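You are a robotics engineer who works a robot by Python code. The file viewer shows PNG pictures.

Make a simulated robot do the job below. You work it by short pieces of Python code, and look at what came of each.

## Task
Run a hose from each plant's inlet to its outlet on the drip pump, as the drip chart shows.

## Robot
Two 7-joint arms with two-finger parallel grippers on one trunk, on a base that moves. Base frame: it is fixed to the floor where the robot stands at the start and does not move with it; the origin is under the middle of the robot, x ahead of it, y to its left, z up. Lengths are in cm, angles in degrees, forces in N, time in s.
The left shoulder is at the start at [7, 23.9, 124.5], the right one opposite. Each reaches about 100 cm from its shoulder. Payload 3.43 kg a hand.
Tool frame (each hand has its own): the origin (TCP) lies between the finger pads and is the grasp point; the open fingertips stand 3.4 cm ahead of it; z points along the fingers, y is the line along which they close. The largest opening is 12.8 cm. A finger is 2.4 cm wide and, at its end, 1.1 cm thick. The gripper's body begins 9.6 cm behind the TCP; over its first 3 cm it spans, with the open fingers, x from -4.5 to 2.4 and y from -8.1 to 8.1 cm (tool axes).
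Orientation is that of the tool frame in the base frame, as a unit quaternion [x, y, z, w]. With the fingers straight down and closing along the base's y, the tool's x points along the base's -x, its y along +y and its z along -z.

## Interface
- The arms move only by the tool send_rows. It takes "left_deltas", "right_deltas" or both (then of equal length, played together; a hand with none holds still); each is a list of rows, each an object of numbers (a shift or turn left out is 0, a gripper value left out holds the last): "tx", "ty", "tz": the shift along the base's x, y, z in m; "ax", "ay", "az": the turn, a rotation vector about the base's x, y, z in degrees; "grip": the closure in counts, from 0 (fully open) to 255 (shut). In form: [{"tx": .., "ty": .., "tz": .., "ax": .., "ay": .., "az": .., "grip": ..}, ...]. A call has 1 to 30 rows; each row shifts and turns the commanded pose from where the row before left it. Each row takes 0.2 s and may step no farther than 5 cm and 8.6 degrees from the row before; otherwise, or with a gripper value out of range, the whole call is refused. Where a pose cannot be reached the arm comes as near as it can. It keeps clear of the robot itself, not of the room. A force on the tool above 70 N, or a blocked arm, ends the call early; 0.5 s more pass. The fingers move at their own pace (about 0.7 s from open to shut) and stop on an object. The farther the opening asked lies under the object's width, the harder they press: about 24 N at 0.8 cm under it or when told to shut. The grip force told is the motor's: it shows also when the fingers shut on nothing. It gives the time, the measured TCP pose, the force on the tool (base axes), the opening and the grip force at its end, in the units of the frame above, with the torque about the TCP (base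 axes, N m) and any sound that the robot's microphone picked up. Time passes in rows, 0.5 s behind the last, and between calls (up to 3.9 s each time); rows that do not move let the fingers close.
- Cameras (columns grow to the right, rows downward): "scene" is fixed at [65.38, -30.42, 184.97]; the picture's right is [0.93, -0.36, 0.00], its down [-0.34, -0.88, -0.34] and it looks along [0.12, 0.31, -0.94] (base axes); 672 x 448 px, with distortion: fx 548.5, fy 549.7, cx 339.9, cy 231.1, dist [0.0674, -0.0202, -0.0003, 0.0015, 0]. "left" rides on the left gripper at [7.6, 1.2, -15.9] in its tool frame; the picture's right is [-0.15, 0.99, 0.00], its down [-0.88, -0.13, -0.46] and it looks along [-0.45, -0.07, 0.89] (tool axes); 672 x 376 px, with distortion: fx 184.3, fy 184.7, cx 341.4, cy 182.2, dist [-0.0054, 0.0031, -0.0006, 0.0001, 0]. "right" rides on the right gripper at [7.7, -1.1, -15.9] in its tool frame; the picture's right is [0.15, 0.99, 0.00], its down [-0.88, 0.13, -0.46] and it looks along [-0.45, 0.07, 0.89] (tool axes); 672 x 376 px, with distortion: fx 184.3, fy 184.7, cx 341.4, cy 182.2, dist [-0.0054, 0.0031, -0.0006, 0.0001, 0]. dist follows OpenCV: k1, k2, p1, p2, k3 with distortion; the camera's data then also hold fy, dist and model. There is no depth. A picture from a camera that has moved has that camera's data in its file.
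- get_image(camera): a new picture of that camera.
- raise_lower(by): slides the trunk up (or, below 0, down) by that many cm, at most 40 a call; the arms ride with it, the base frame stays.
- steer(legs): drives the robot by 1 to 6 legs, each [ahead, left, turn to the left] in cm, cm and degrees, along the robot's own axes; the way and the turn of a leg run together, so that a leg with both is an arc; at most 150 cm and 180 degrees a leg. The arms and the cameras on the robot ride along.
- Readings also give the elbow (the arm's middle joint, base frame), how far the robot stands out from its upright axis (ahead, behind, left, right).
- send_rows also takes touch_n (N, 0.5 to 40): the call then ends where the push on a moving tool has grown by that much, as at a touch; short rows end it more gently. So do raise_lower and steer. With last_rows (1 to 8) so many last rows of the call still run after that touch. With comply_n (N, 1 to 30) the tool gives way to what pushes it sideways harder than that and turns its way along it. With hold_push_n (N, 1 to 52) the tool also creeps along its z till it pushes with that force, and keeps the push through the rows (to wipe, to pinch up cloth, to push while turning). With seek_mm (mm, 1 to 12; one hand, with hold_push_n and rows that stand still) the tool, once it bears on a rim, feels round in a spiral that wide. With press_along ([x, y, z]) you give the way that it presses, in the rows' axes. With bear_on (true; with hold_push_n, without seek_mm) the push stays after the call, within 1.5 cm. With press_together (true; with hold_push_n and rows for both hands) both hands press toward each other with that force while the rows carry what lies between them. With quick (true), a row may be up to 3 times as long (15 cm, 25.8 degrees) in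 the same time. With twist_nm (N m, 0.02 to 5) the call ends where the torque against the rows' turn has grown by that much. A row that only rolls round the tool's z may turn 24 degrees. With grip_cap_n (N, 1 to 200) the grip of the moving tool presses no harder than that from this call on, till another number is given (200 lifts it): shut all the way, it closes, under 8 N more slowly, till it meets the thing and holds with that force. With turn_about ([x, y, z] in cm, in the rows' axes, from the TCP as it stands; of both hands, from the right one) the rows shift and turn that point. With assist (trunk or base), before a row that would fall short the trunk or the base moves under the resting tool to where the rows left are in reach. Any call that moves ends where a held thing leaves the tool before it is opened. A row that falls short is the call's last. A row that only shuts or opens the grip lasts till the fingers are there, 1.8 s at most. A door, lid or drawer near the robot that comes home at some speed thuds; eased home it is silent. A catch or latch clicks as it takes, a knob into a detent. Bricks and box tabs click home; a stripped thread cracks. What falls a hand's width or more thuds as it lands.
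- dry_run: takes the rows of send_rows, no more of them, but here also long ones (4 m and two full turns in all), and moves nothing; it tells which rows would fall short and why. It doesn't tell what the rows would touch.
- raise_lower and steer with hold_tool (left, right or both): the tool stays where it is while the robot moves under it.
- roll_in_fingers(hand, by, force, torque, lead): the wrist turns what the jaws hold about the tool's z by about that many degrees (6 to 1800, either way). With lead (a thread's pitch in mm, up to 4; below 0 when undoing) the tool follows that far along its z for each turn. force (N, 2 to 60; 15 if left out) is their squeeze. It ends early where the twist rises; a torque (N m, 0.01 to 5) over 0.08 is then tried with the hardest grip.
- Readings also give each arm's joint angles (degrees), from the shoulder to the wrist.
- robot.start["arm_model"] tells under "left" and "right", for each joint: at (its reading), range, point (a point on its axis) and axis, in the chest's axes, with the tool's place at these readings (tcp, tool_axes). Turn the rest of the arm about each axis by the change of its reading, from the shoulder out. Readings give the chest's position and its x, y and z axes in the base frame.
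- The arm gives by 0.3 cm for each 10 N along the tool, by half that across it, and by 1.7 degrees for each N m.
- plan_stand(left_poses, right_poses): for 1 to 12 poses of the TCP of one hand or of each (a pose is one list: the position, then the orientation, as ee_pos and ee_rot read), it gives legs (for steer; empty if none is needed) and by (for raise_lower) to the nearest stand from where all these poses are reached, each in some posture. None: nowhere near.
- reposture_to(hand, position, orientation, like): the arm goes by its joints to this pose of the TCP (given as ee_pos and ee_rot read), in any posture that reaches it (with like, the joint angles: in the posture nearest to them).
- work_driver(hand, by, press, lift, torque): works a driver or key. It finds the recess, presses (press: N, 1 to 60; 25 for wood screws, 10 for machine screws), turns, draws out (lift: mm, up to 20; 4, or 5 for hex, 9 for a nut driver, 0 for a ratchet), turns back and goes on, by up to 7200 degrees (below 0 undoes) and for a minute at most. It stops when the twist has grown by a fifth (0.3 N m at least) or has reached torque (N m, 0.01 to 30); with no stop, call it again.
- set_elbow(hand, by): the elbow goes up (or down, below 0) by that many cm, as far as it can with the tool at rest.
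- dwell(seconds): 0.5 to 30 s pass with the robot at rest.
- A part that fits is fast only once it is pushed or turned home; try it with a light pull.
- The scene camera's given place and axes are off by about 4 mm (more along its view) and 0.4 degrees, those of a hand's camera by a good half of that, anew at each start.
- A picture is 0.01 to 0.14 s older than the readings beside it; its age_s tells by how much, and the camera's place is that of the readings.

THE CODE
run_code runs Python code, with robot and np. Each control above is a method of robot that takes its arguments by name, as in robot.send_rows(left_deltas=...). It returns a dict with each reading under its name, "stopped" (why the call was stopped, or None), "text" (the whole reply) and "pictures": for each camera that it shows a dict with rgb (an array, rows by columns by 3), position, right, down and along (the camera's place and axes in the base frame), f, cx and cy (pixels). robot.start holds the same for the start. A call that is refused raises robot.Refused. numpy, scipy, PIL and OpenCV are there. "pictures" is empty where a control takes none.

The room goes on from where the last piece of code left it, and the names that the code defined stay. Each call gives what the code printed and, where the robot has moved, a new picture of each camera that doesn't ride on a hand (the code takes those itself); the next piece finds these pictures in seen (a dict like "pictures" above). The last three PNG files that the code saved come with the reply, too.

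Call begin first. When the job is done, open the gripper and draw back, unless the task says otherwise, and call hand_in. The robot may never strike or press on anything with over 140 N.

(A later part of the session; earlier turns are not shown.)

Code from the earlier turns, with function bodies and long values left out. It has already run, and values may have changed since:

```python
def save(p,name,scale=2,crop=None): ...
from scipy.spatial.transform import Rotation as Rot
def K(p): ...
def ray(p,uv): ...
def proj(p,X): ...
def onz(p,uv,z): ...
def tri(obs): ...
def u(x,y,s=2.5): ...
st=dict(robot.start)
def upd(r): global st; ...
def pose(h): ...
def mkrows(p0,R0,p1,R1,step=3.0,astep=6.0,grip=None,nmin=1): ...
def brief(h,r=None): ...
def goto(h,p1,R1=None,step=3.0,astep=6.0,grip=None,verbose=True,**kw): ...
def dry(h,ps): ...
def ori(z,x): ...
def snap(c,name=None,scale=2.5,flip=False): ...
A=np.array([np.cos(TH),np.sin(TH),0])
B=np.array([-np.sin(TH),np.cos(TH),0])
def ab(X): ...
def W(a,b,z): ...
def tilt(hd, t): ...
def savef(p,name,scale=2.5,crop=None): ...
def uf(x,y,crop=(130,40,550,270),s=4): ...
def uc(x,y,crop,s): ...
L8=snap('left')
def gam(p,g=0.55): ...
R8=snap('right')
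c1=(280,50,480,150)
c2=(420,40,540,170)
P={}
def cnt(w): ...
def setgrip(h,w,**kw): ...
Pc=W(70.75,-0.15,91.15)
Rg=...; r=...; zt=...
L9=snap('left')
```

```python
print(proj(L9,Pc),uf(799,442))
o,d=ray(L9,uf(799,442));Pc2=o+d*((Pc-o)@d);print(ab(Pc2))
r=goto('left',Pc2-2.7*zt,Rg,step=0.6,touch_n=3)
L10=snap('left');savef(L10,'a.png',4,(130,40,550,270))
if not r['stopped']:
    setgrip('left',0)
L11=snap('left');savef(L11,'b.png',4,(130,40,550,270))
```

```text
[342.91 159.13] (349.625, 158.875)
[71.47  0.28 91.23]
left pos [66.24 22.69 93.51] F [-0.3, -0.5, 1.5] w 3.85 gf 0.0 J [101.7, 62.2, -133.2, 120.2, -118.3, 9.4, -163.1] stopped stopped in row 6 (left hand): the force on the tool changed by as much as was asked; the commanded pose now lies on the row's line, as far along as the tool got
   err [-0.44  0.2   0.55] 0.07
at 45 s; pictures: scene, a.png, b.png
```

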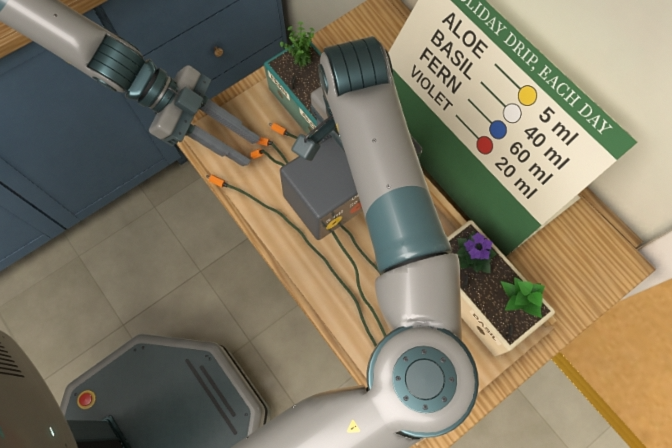

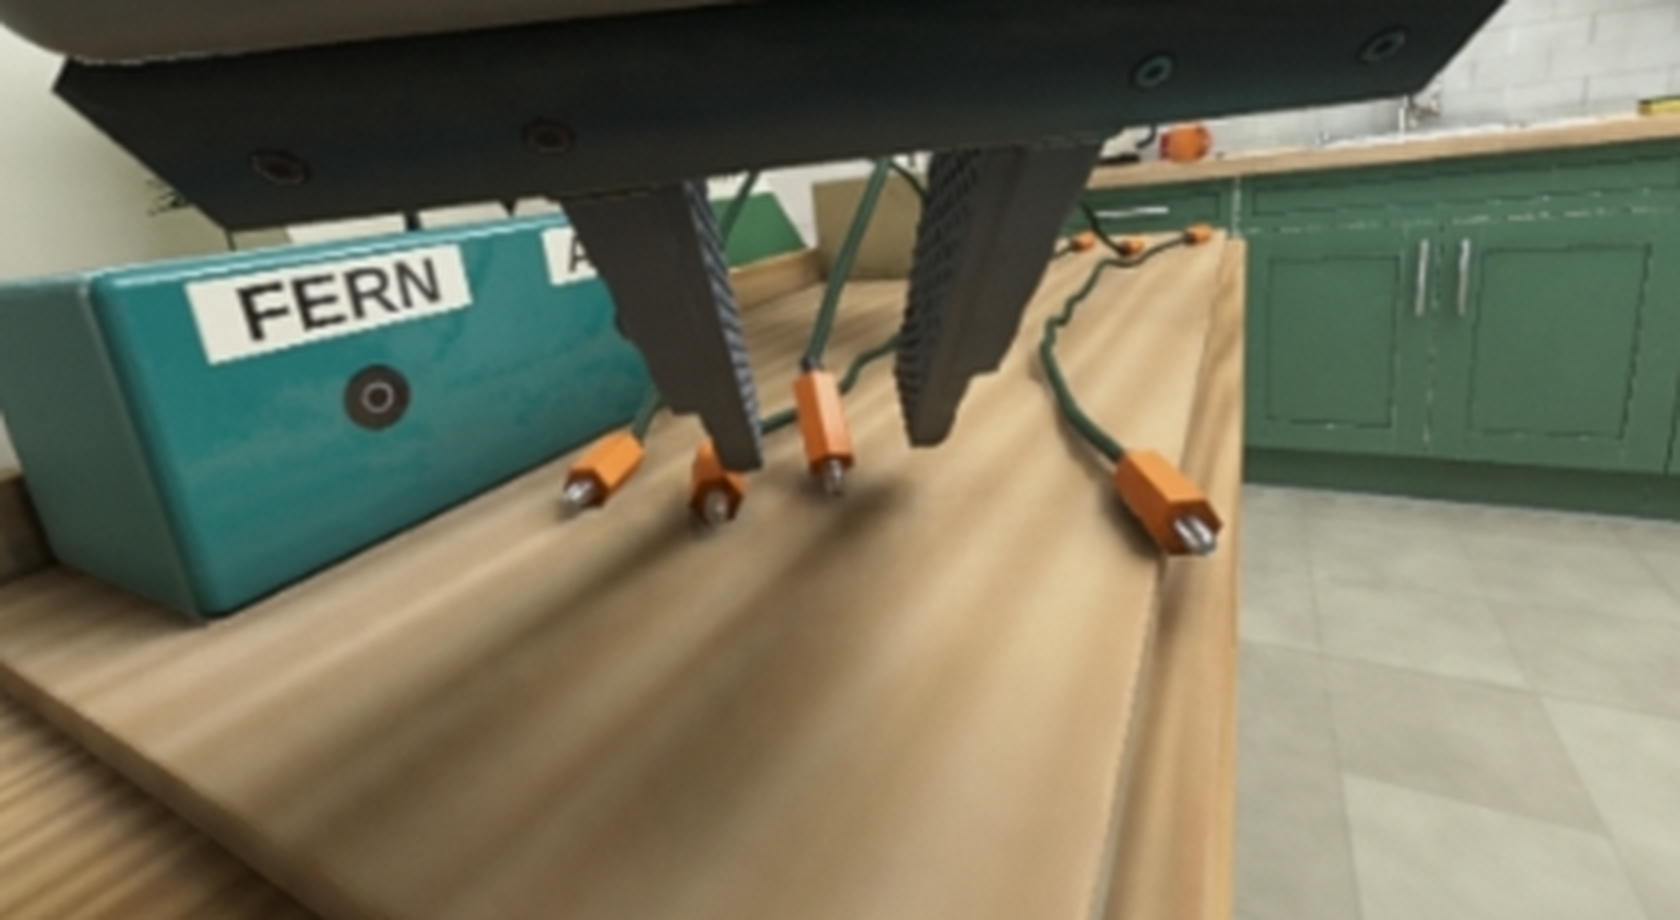

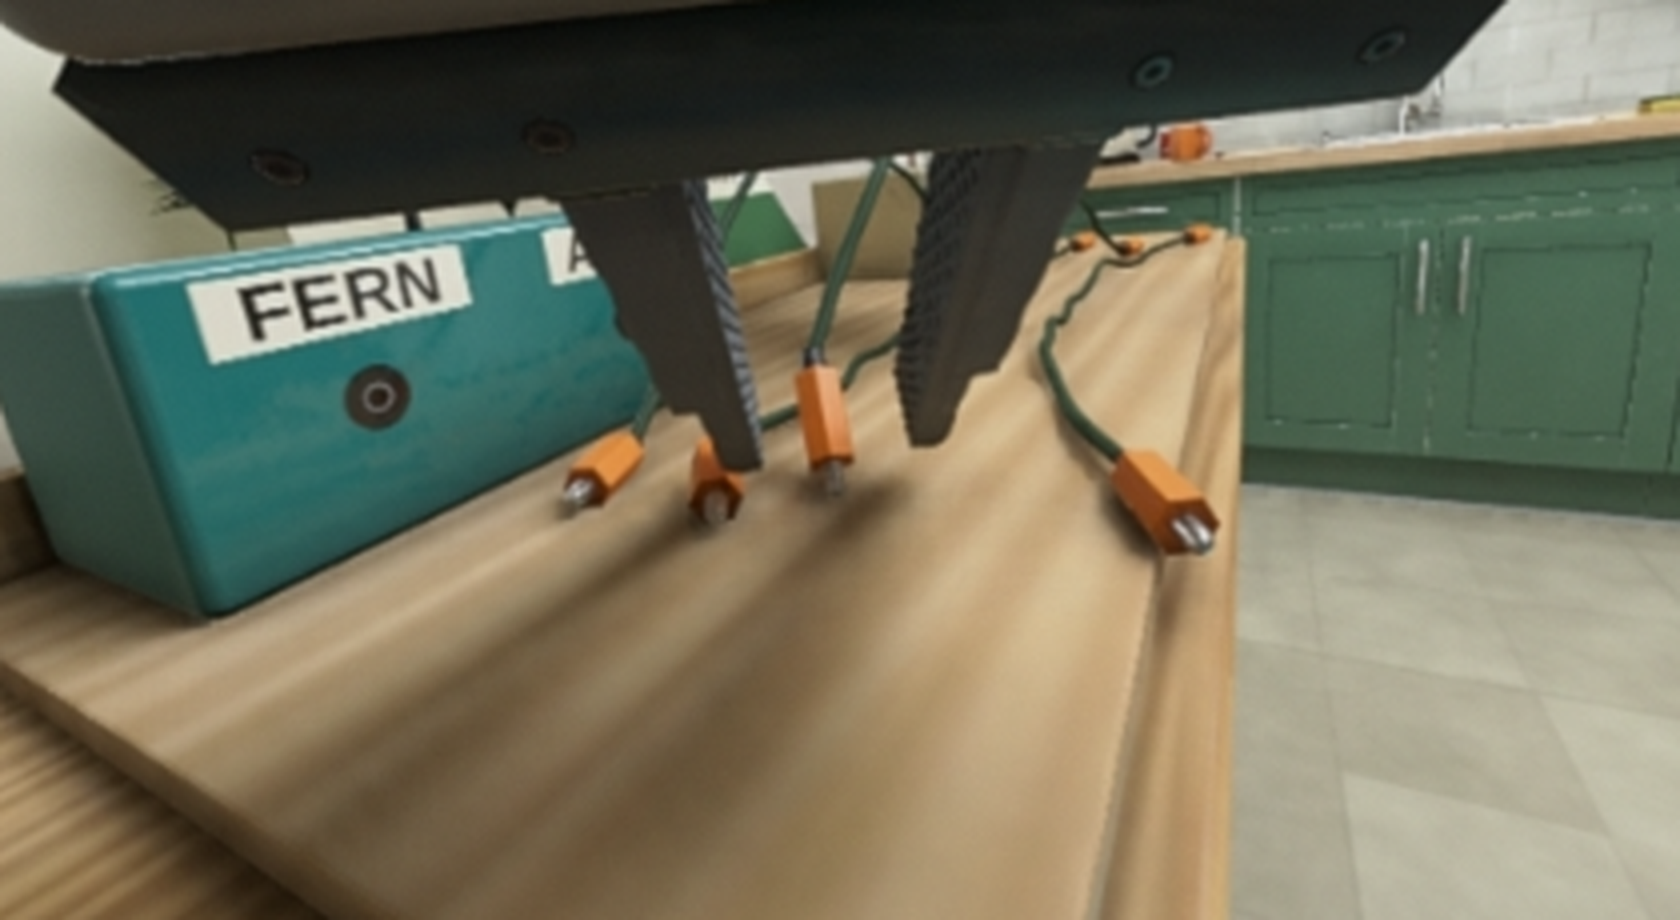

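```python
goto('left',pose('left')[0]+np.array([0,0,0.3]),Rg)
setgrip('left',2.6)
r=goto('left',Pc2-2.6*zt,Rg,step=0.3,touch_n=3)
R10=snap('right');save(R10,'c.png',8,(420,40,540,170))
setgrip('left',0)
L11=snap('left');savef(L11,'b.png',4,(130,40,550,270))
```

```text
left pos [65.99 22.78 93.76] F [0.1, 0.0, -0.2] w 3.88 gf 0.1 J [102.2, 62.3, -133.4, 120.6, -118.0, 9.7, -163.1] stopped None
   err [-0.25  0.09 -0.05] 0.15
left pos [66.01 22.81 93.77] F [-0.4, -0.4, 0.1] w 2.54 gf 0.0 J [103.2, 61.9, -134.6, 120.4, -117.3, 9.1, -164.0] stopped None
left pos [66.83 22.32 92.88] F [1.2, -0.8, -0.4] w 2.54 gf 0.1 J [97.8, 61.9, -129.2, 119.5, -120.7, 10.5, -161.3] stopped None
   err [ 0.09 -0.12 -0.02] 0.51
left pos [66.85 22.47 92.83] F [-0.3, 0.1, -0.7] w 1.19 gf 24.3 J [98.4, 61.7, -129.9, 119.4, -120.1, 10.1, -161.6] stopped None
at 48 s; pictures: scene, c.png, b.png
```

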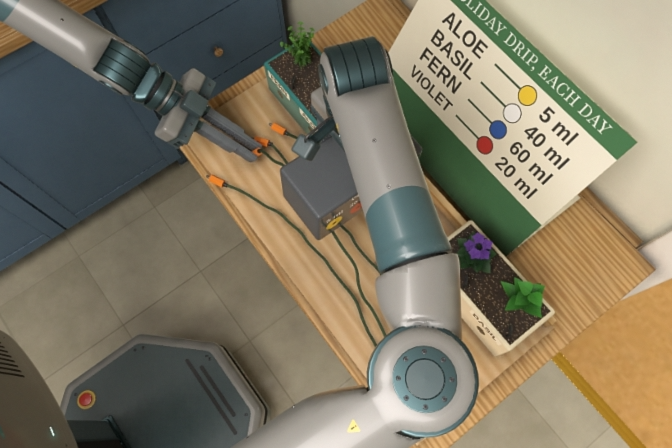

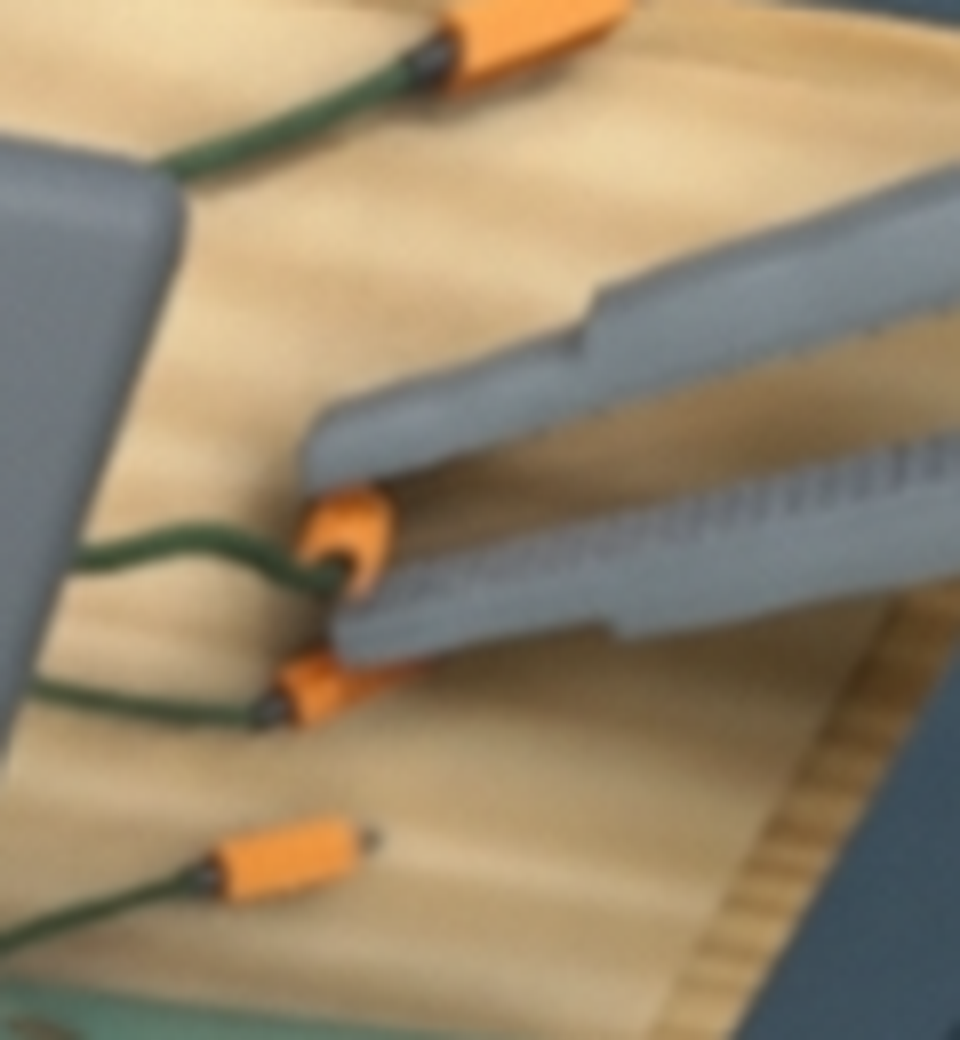

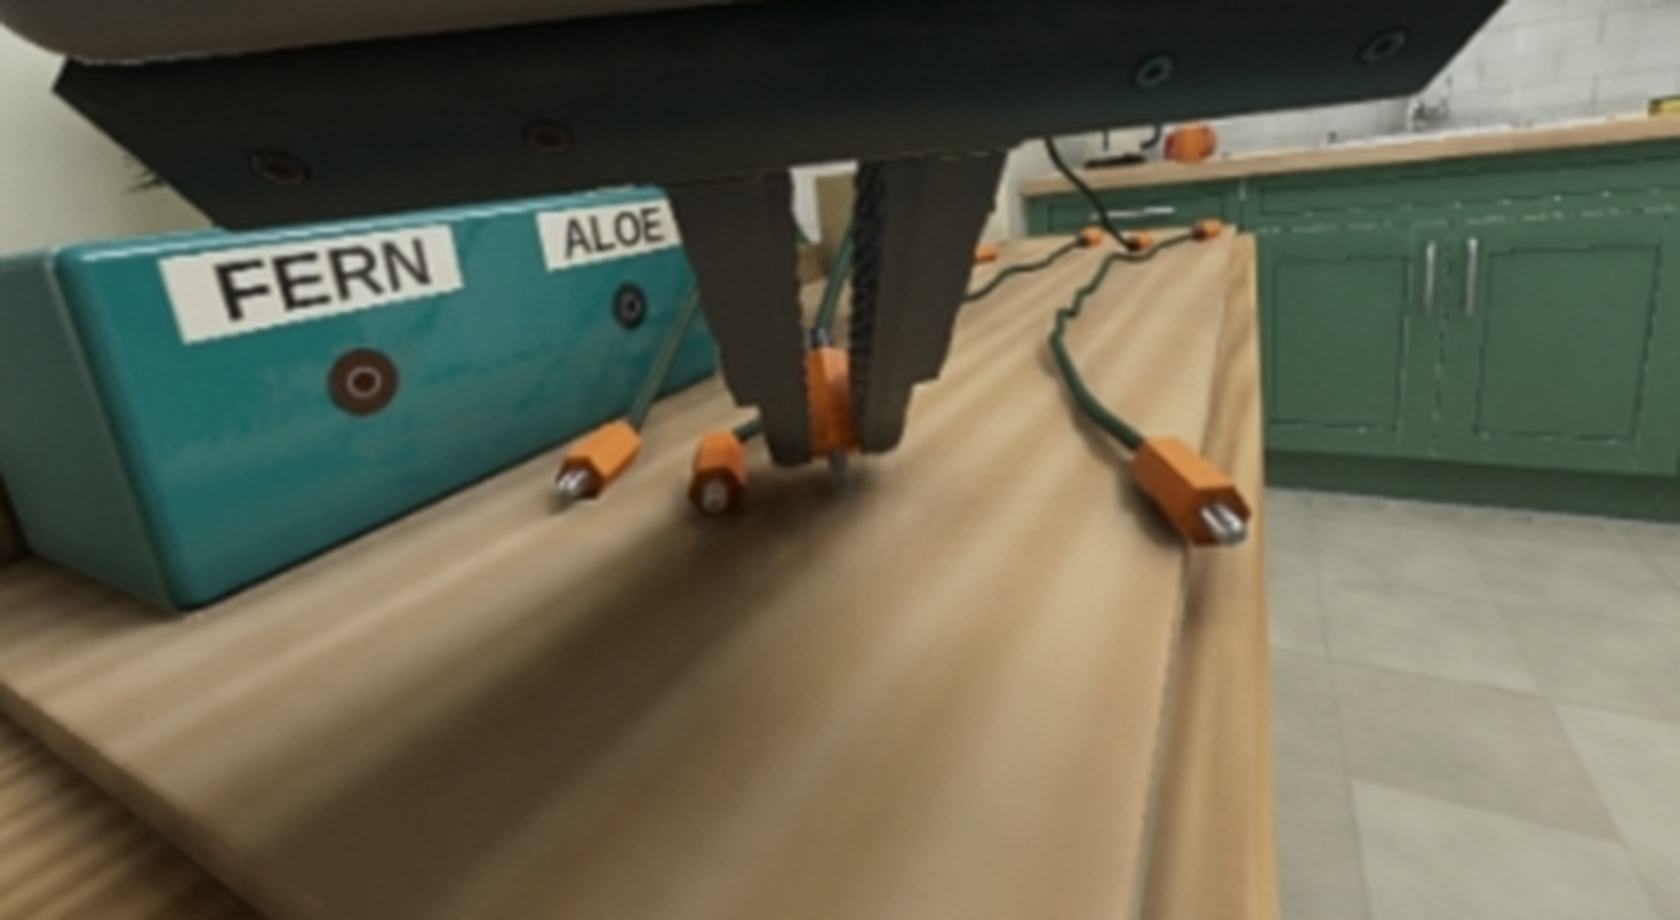

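```python
for i in range(8):
    r=upd(robot.send_rows(right_deltas=[{'tz':0.004},{},{},{}]))
    print(r['right_ee_pos'],r['right_force'],r['right_ft_torque'],'L',r['left_force'])
    if np.linalg.norm(r['left_force'])>3.5: break
L11=snap('left');savef(L11,'b.png',4,(130,40,550,270))
R11=snap('right','right.png')
```

```text
[81.09, 4.29, 108.19] [0.0, 1.2, -19.3] [0.05, -0.04, 0.01] L [0.6, 0.4, 0.1]
[80.89, 4.21, 108.74] [0.8, -0.6, -20.0] [-0.05, 0.01, -0.03] L [-0.5, -0.7, 0.4]
[80.97, 4.3, 109.2] [-1.0, 0.2, -19.6] [0.01, -0.02, -0.06] L [0.1, 0.6, -0.3]
[80.89, 4.16, 109.47] [0.5, -0.4, -19.2] [0.0, -0.04, -0.02] L [-0.8, -0.2, 0.2]
[80.85, 4.09, 109.83] [1.4, 0.0, -20.1] [-0.02, -0.03, 0.01] L [-0.5, 0.0, 0.6]
[81.01, 4.09, 110.31] [1.6, -1.3, -19.2] [-0.05, -0.06, 0.02] L [0.3, 0.2, 0.3]
[81.09, 4.11, 110.49] [0.0, -0.4, -19.2] [-0.04, 0.06, 0.08] L [-0.3, 0.0, 0.1]
[80.99, 4.13, 110.86] [1.4, 0.5, -20.7] [0.01, -0.04, -0.03] L [-1.3, -0.7, 0.8]
at 57 s; pictures: scene, b.png, right.png
```

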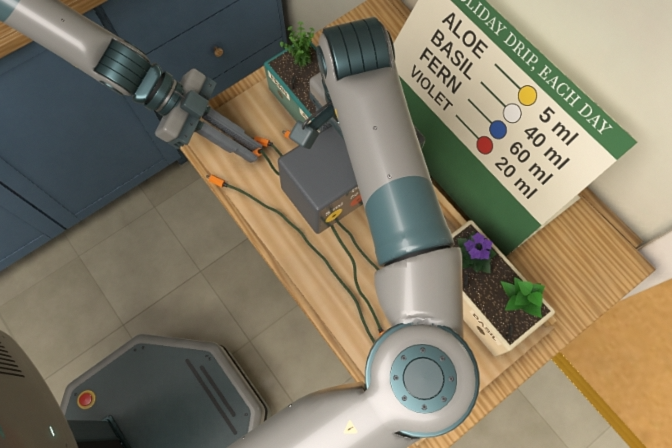

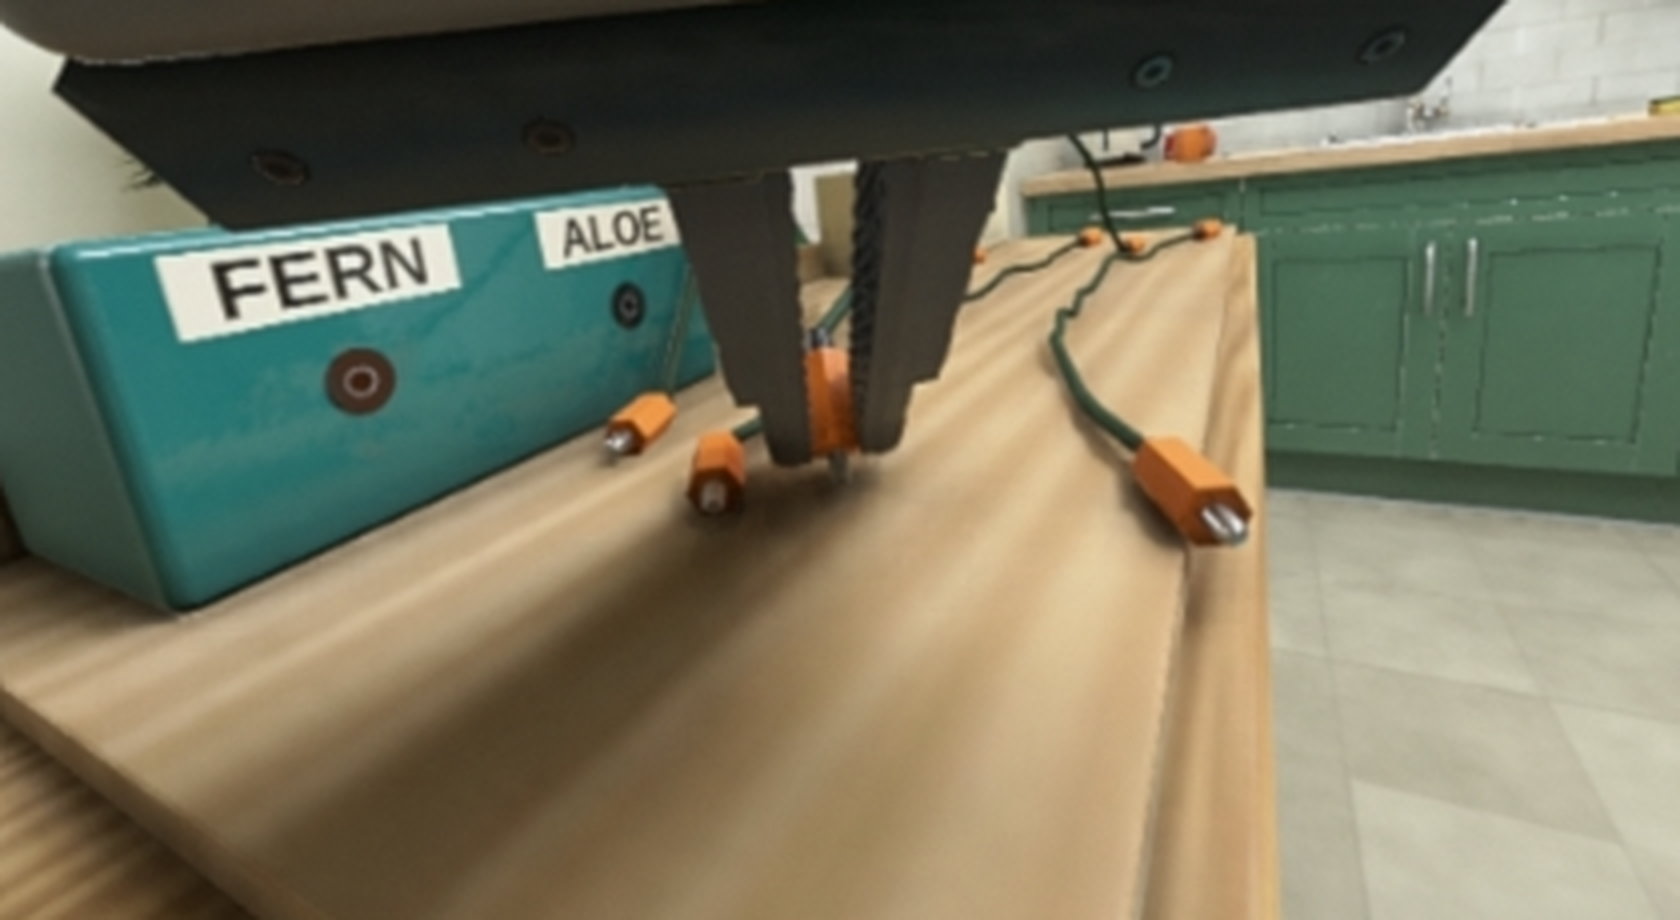

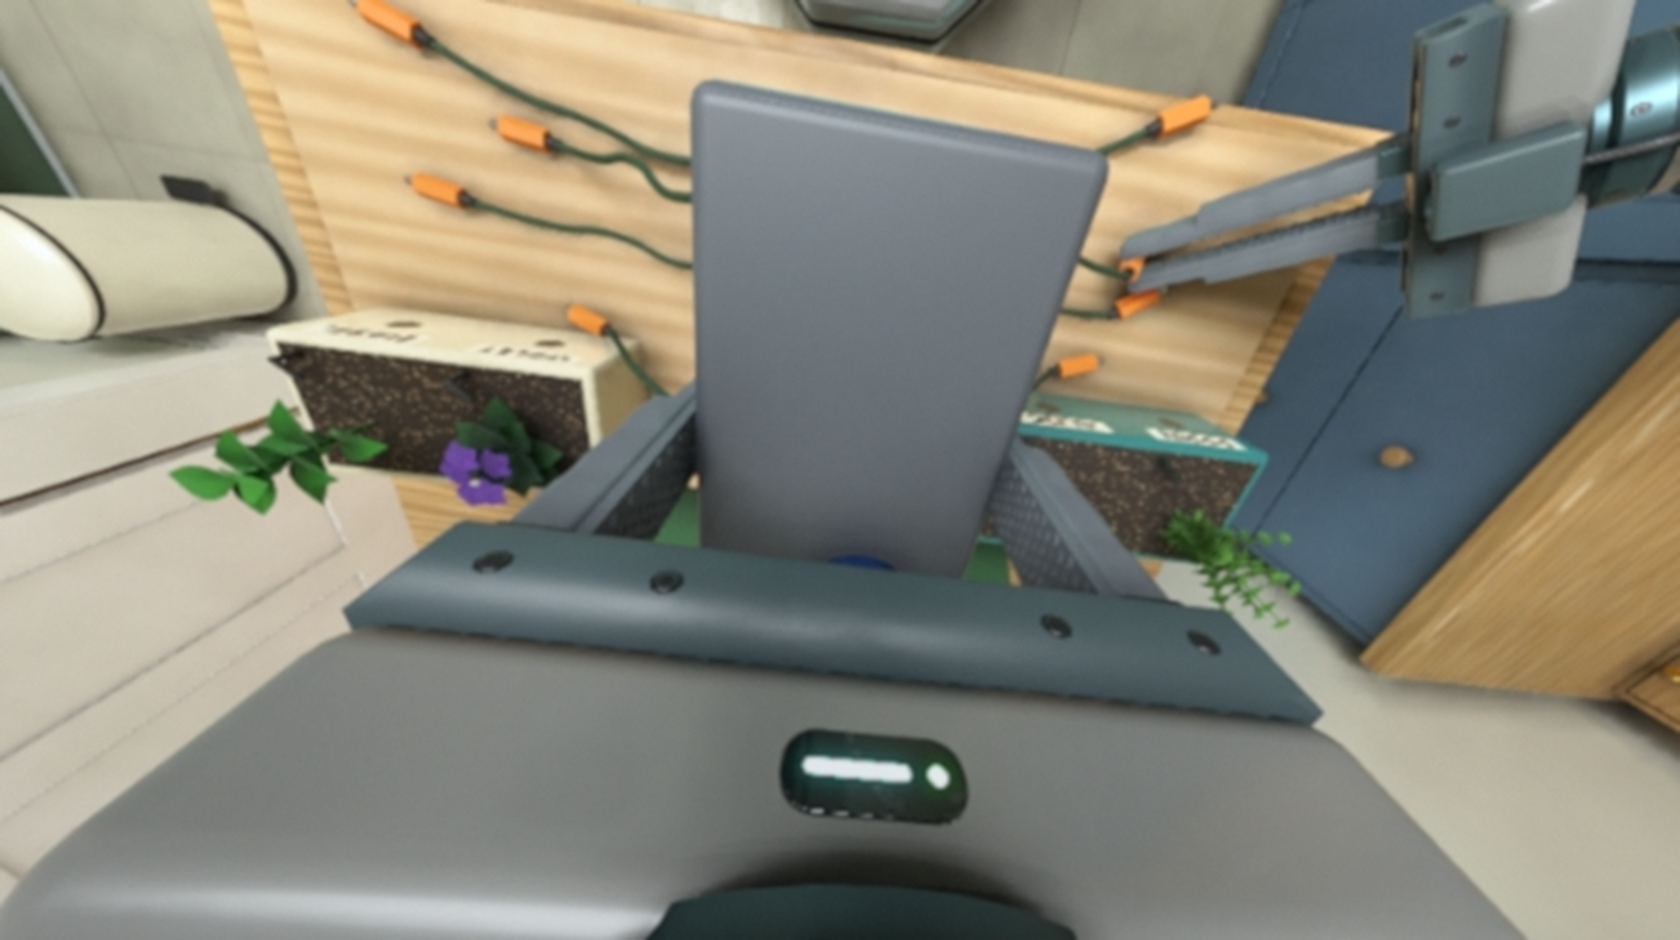

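```python
d=(0.95*B-0.3*A)*0.003
for i in range(10):
    r=upd(robot.send_rows(left_deltas=[{'tx':d[0],'ty':d[1]},{},{},{}]))
    print(r['left_ee_pos'],r['right_force'],r['right_ft_torque'],'L',r['left_force'])
    if np.linalg.norm(r['left_force'])>4: break
L11=snap('left');savef(L11,'b.png',4,(130,40,550,270))
R11=snap('right','right.png')
```

```text
[66.73, 22.55, 92.78] [0.8, 0.5, -20.0] [0.02, -0.03, -0.09] L [0.9, 0.0, 0.5]
[66.66, 22.79, 92.92] [-0.3, 2.2, -20.3] [0.2, 0.04, -0.14] L [-0.2, -2.0, 0.8]
[66.42, 23.1, 93.02] [-1.7, 4.0, -20.2] [0.27, 0.01, -0.24] L [0.9, -3.1, 1.4]
[66.18, 23.41, 92.94] [-1.8, 4.1, -22.4] [0.47, -0.05, -0.34] L [2.0, -3.8, 2.1]
at 61 s; pictures: scene, b.png, right.png
```

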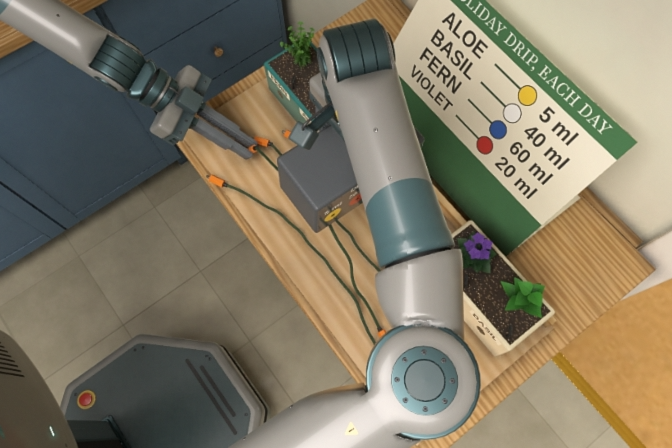

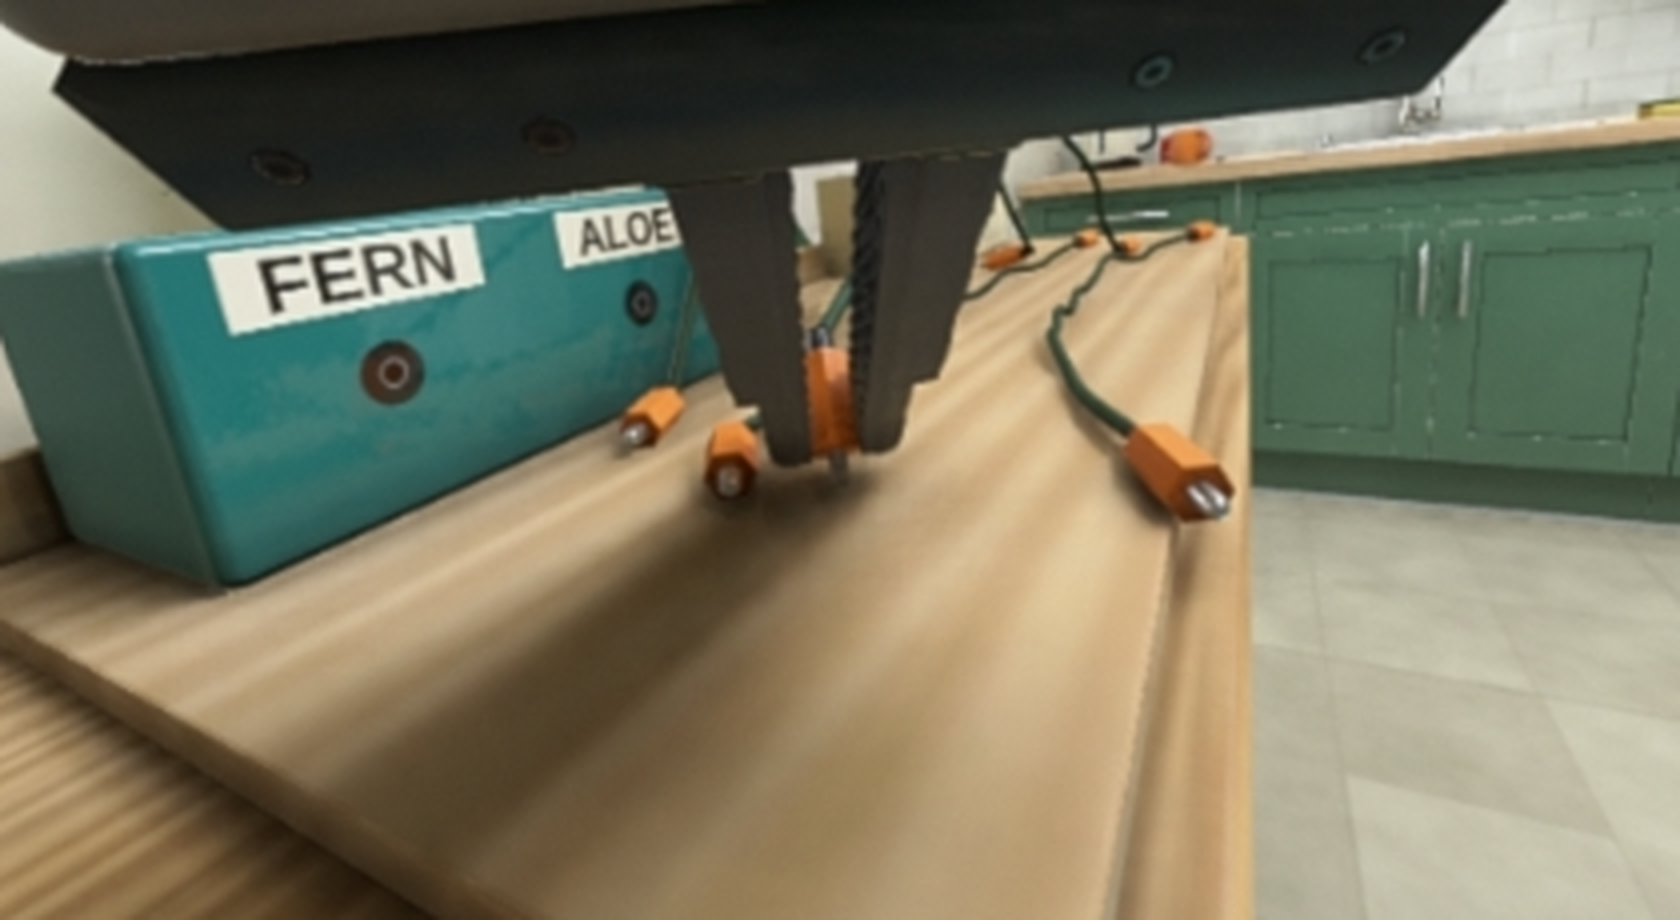

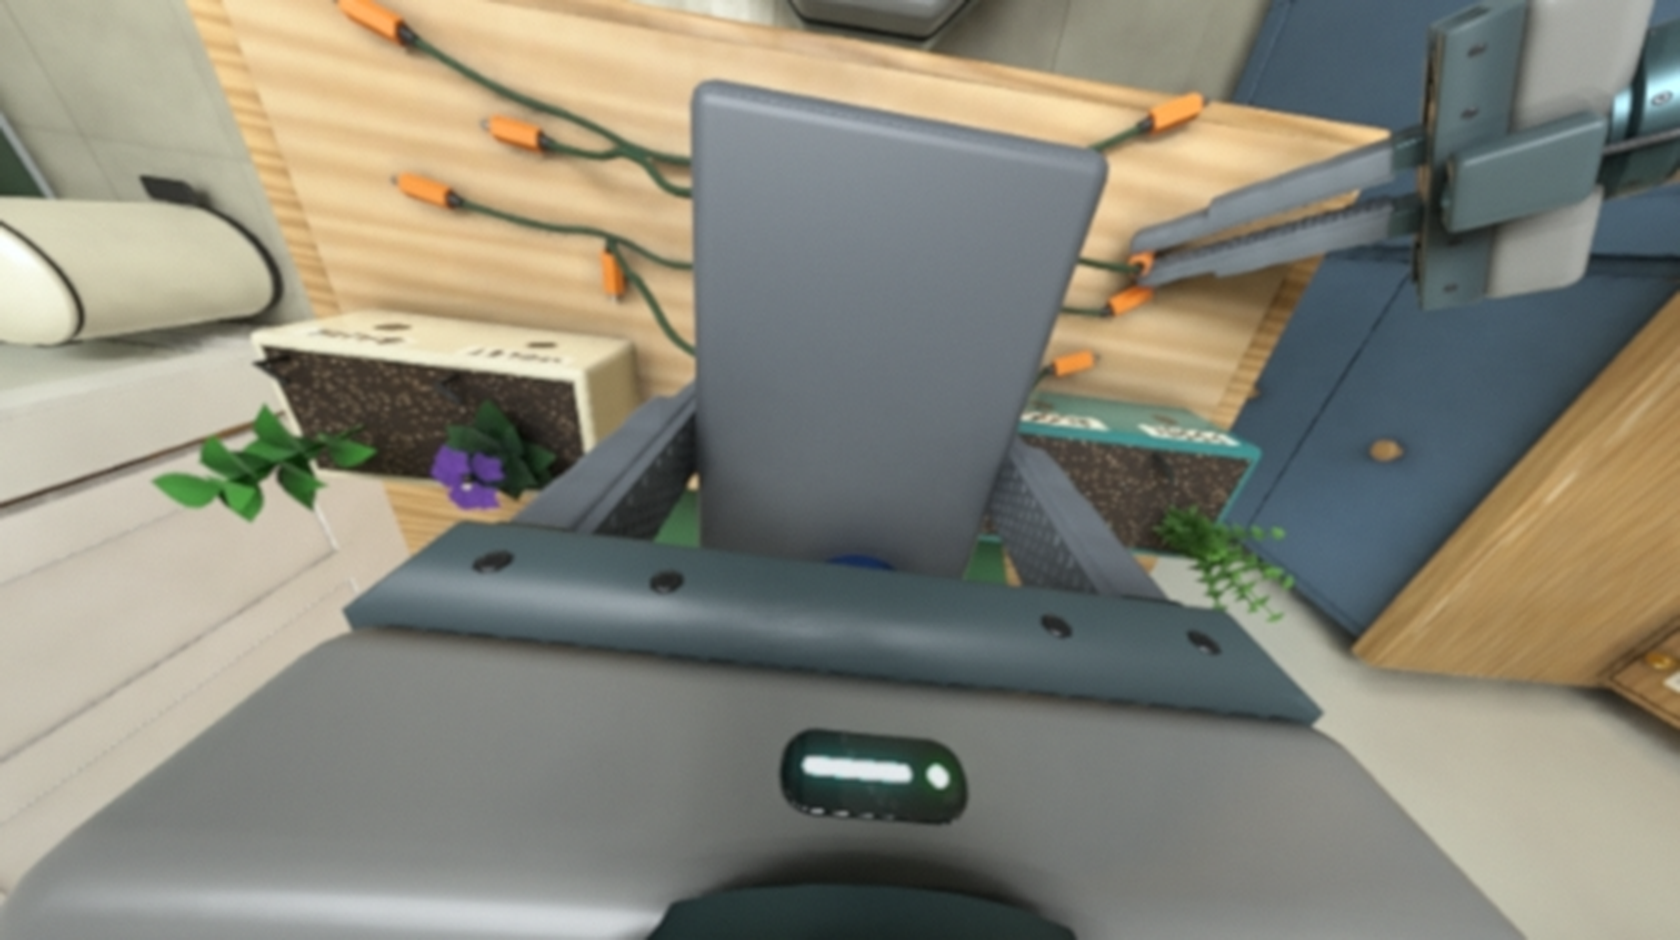

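```python
r=upd(robot.send_rows(left_deltas=[{'tx':-d[0],'ty':-d[1]}]*4));brief('left')
pR,RR=pose('right');RP=tilt(-2,0)
Rt=Rot.from_rotvec(np.radians(35)*A)*RP
r=dry('right',[(W(78.75,-22.0,109.5),Rt)])
if 'every row' in r['text']:
    goto('right',W(78.75,-22.0,109.5),Rt,step=0.5,astep=1.8)
print(st['left_force'],st['right_ft_torque'])
L11=snap('left');savef(L11,'b.png',4,(130,40,550,270))
R11=snap('right','right.png')
```

```text
left pos [66.71 22.39 92.93] F [0.4, 0.6, 1.1] w 1.19 gf 24.0 J [98.5, 61.7, -130.1, 119.3, -119.8, 10.0, -161.9] stopped None
every row is in reach
right pos [ 81.98   1.81 109.6 ] F [2.1, -0.6, -19.0] w 10.22 gf 23.7 J [82.8, 28.6, -71.1, 90.2, -79.5, 74.9, -118.3] stopped None
   err [ 0.24 -0.18  0.1 ] 0.48
[0.2, 0.3, -1.4] [-0.31, -0.11, -0.04]
at 67 s; pictures: scene, b.png, right.png
```

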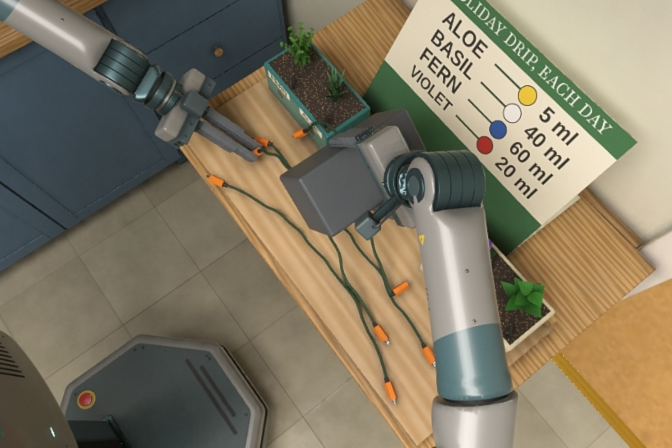

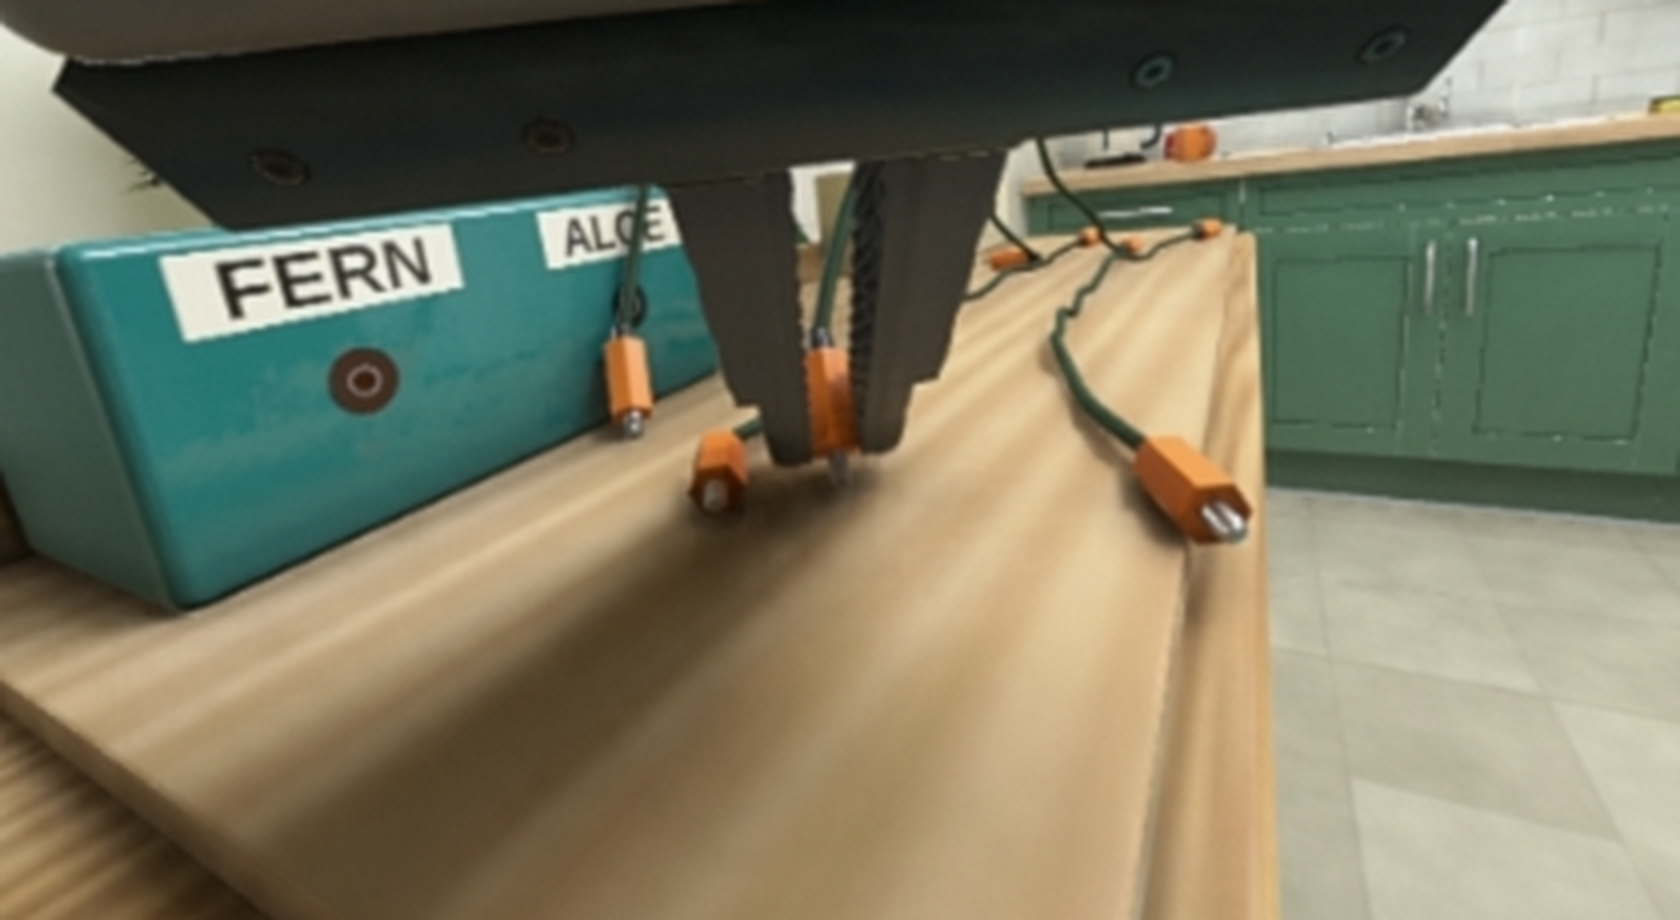

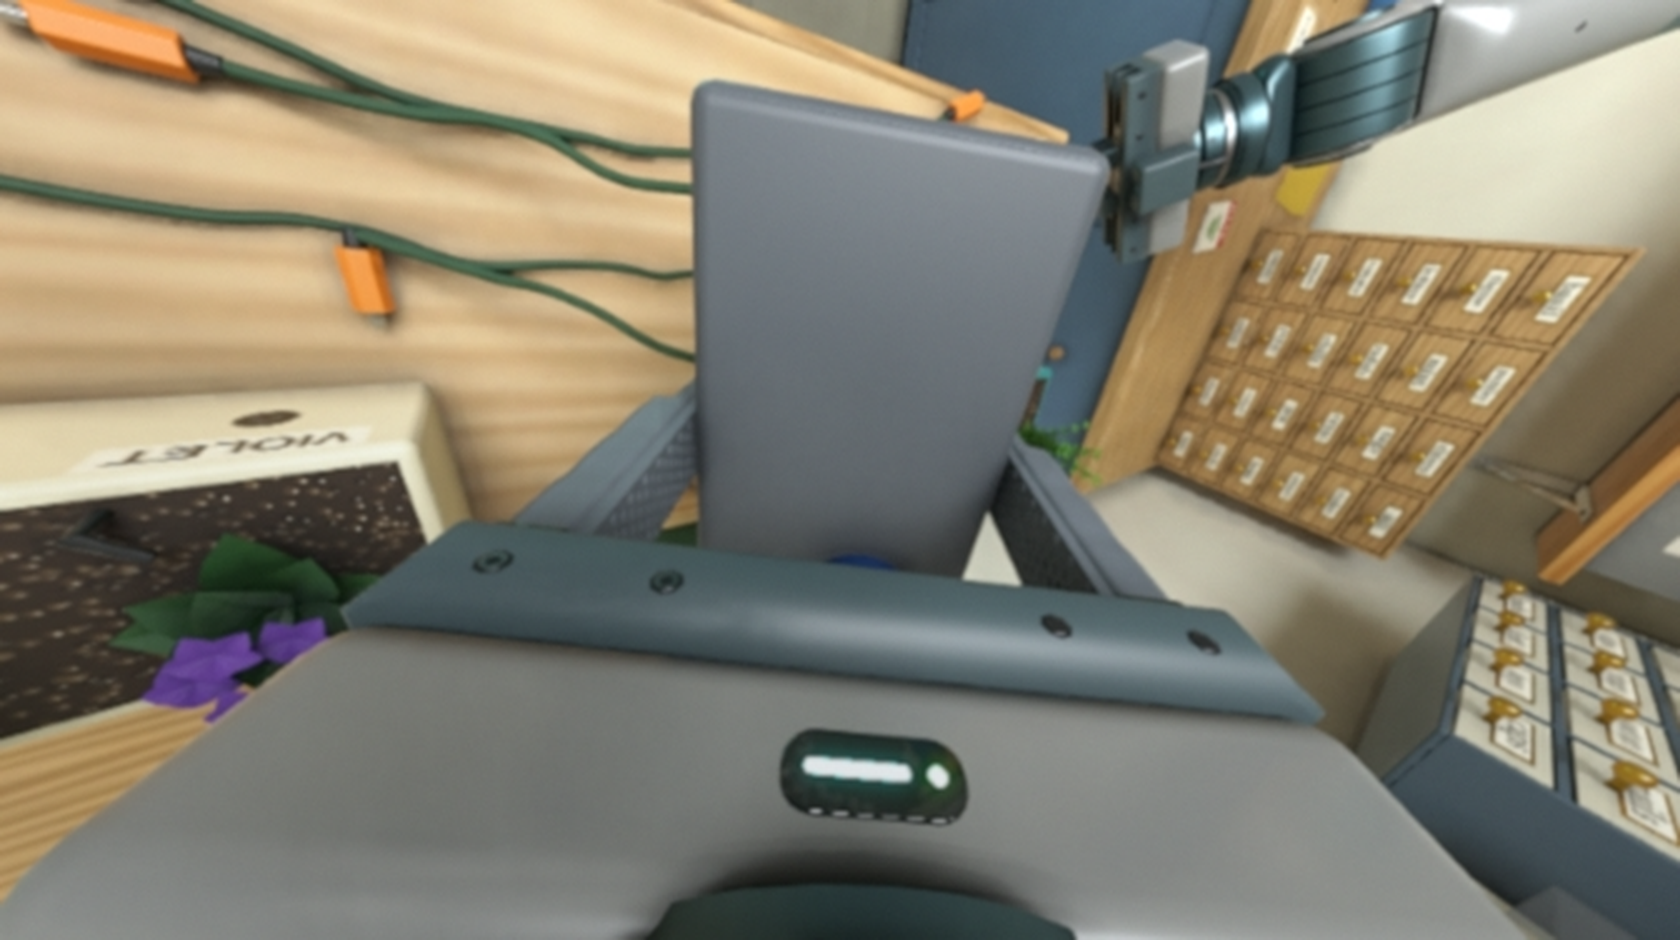

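```python
d=(0.95*B-0.3*A)*0.003
for i in range(14):
    r=upd(robot.send_rows(left_deltas=[{'tx':d[0],'ty':d[1]},{},{},{}]))
    print(r['left_ee_pos'],r['right_force'],r['right_ft_torque'],'L',r['left_force'],r['stopped'])
    if np.linalg.norm(r['left_force'])>5.5: break
L11=snap('left');savef(L11,'b.png',4,(130,40,550,270))
R11=snap('right','right.png')
```

```text
[66.73, 22.59, 92.97] [2.3, -0.7, -19.8] [-0.32, -0.15, -0.1] L [-0.6, -0.1, 1.6] None
[66.62, 22.88, 92.95] [1.8, 0.5, -18.9] [-0.39, -0.09, -0.07] L [0.2, -0.6, 1.6] None
[66.34, 23.07, 92.94] [0.1, -0.8, -19.4] [-0.33, -0.07, 0.02] L [0.3, -0.5, 0.0] None
[66.09, 23.28, 92.93] [-0.1, 0.1, -19.2] [-0.32, -0.08, 0.0] L [-0.4, -1.0, 0.2] None
[65.97, 23.44, 92.88] [0.5, 0.4, -18.5] [-0.29, -0.11, 0.0] L [0.3, -1.0, 0.1] None
[65.74, 23.89, 92.97] [1.6, -1.3, -19.6] [-0.41, -0.12, -0.06] L [0.3, 0.0, 0.5] None
[65.75, 24.22, 92.93] [1.3, 0.2, -20.5] [-0.39, -0.13, -0.06] L [0.1, 0.3, 0.1] None
[65.5, 24.36, 92.88] [1.2, 0.5, -19.8] [-0.33, -0.08, -0.09] L [-0.1, -0.7, 0.4] None
[65.09, 24.7, 92.94] [-0.5, -0.2, -19.9] [-0.3, -0.12, -0.1] L [-0.7, -0.9, 0.3] None
[65.02, 24.85, 92.99] [0.6, 0.5, -20.5] [-0.22, -0.11, -0.08] L [0.8, -1.3, 0.9] None
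[64.94, 25.16, 92.81] [-1.4, 3.2, -19.9] [-0.11, -0.12, -0.21] L [1.4, -2.3, 1.6] None
[64.72, 25.38, 92.87] [-0.1, 5.2, -20.1] [0.01, -0.13, -0.28] L [0.6, -3.8, 0.9] None
[64.66, 25.64, 92.92] [-2.5, 6.0, -20.4] [0.13, -0.12, -0.38] L [1.8, -4.5, 1.6] None
[64.41, 25.57, 92.97] [-1.3, 4.8, -20.2] [0.09, -0.14, -0.36] L [2.1, -4.3, 1.6] None
at 80 s; pictures: scene, b.png, right.png
```

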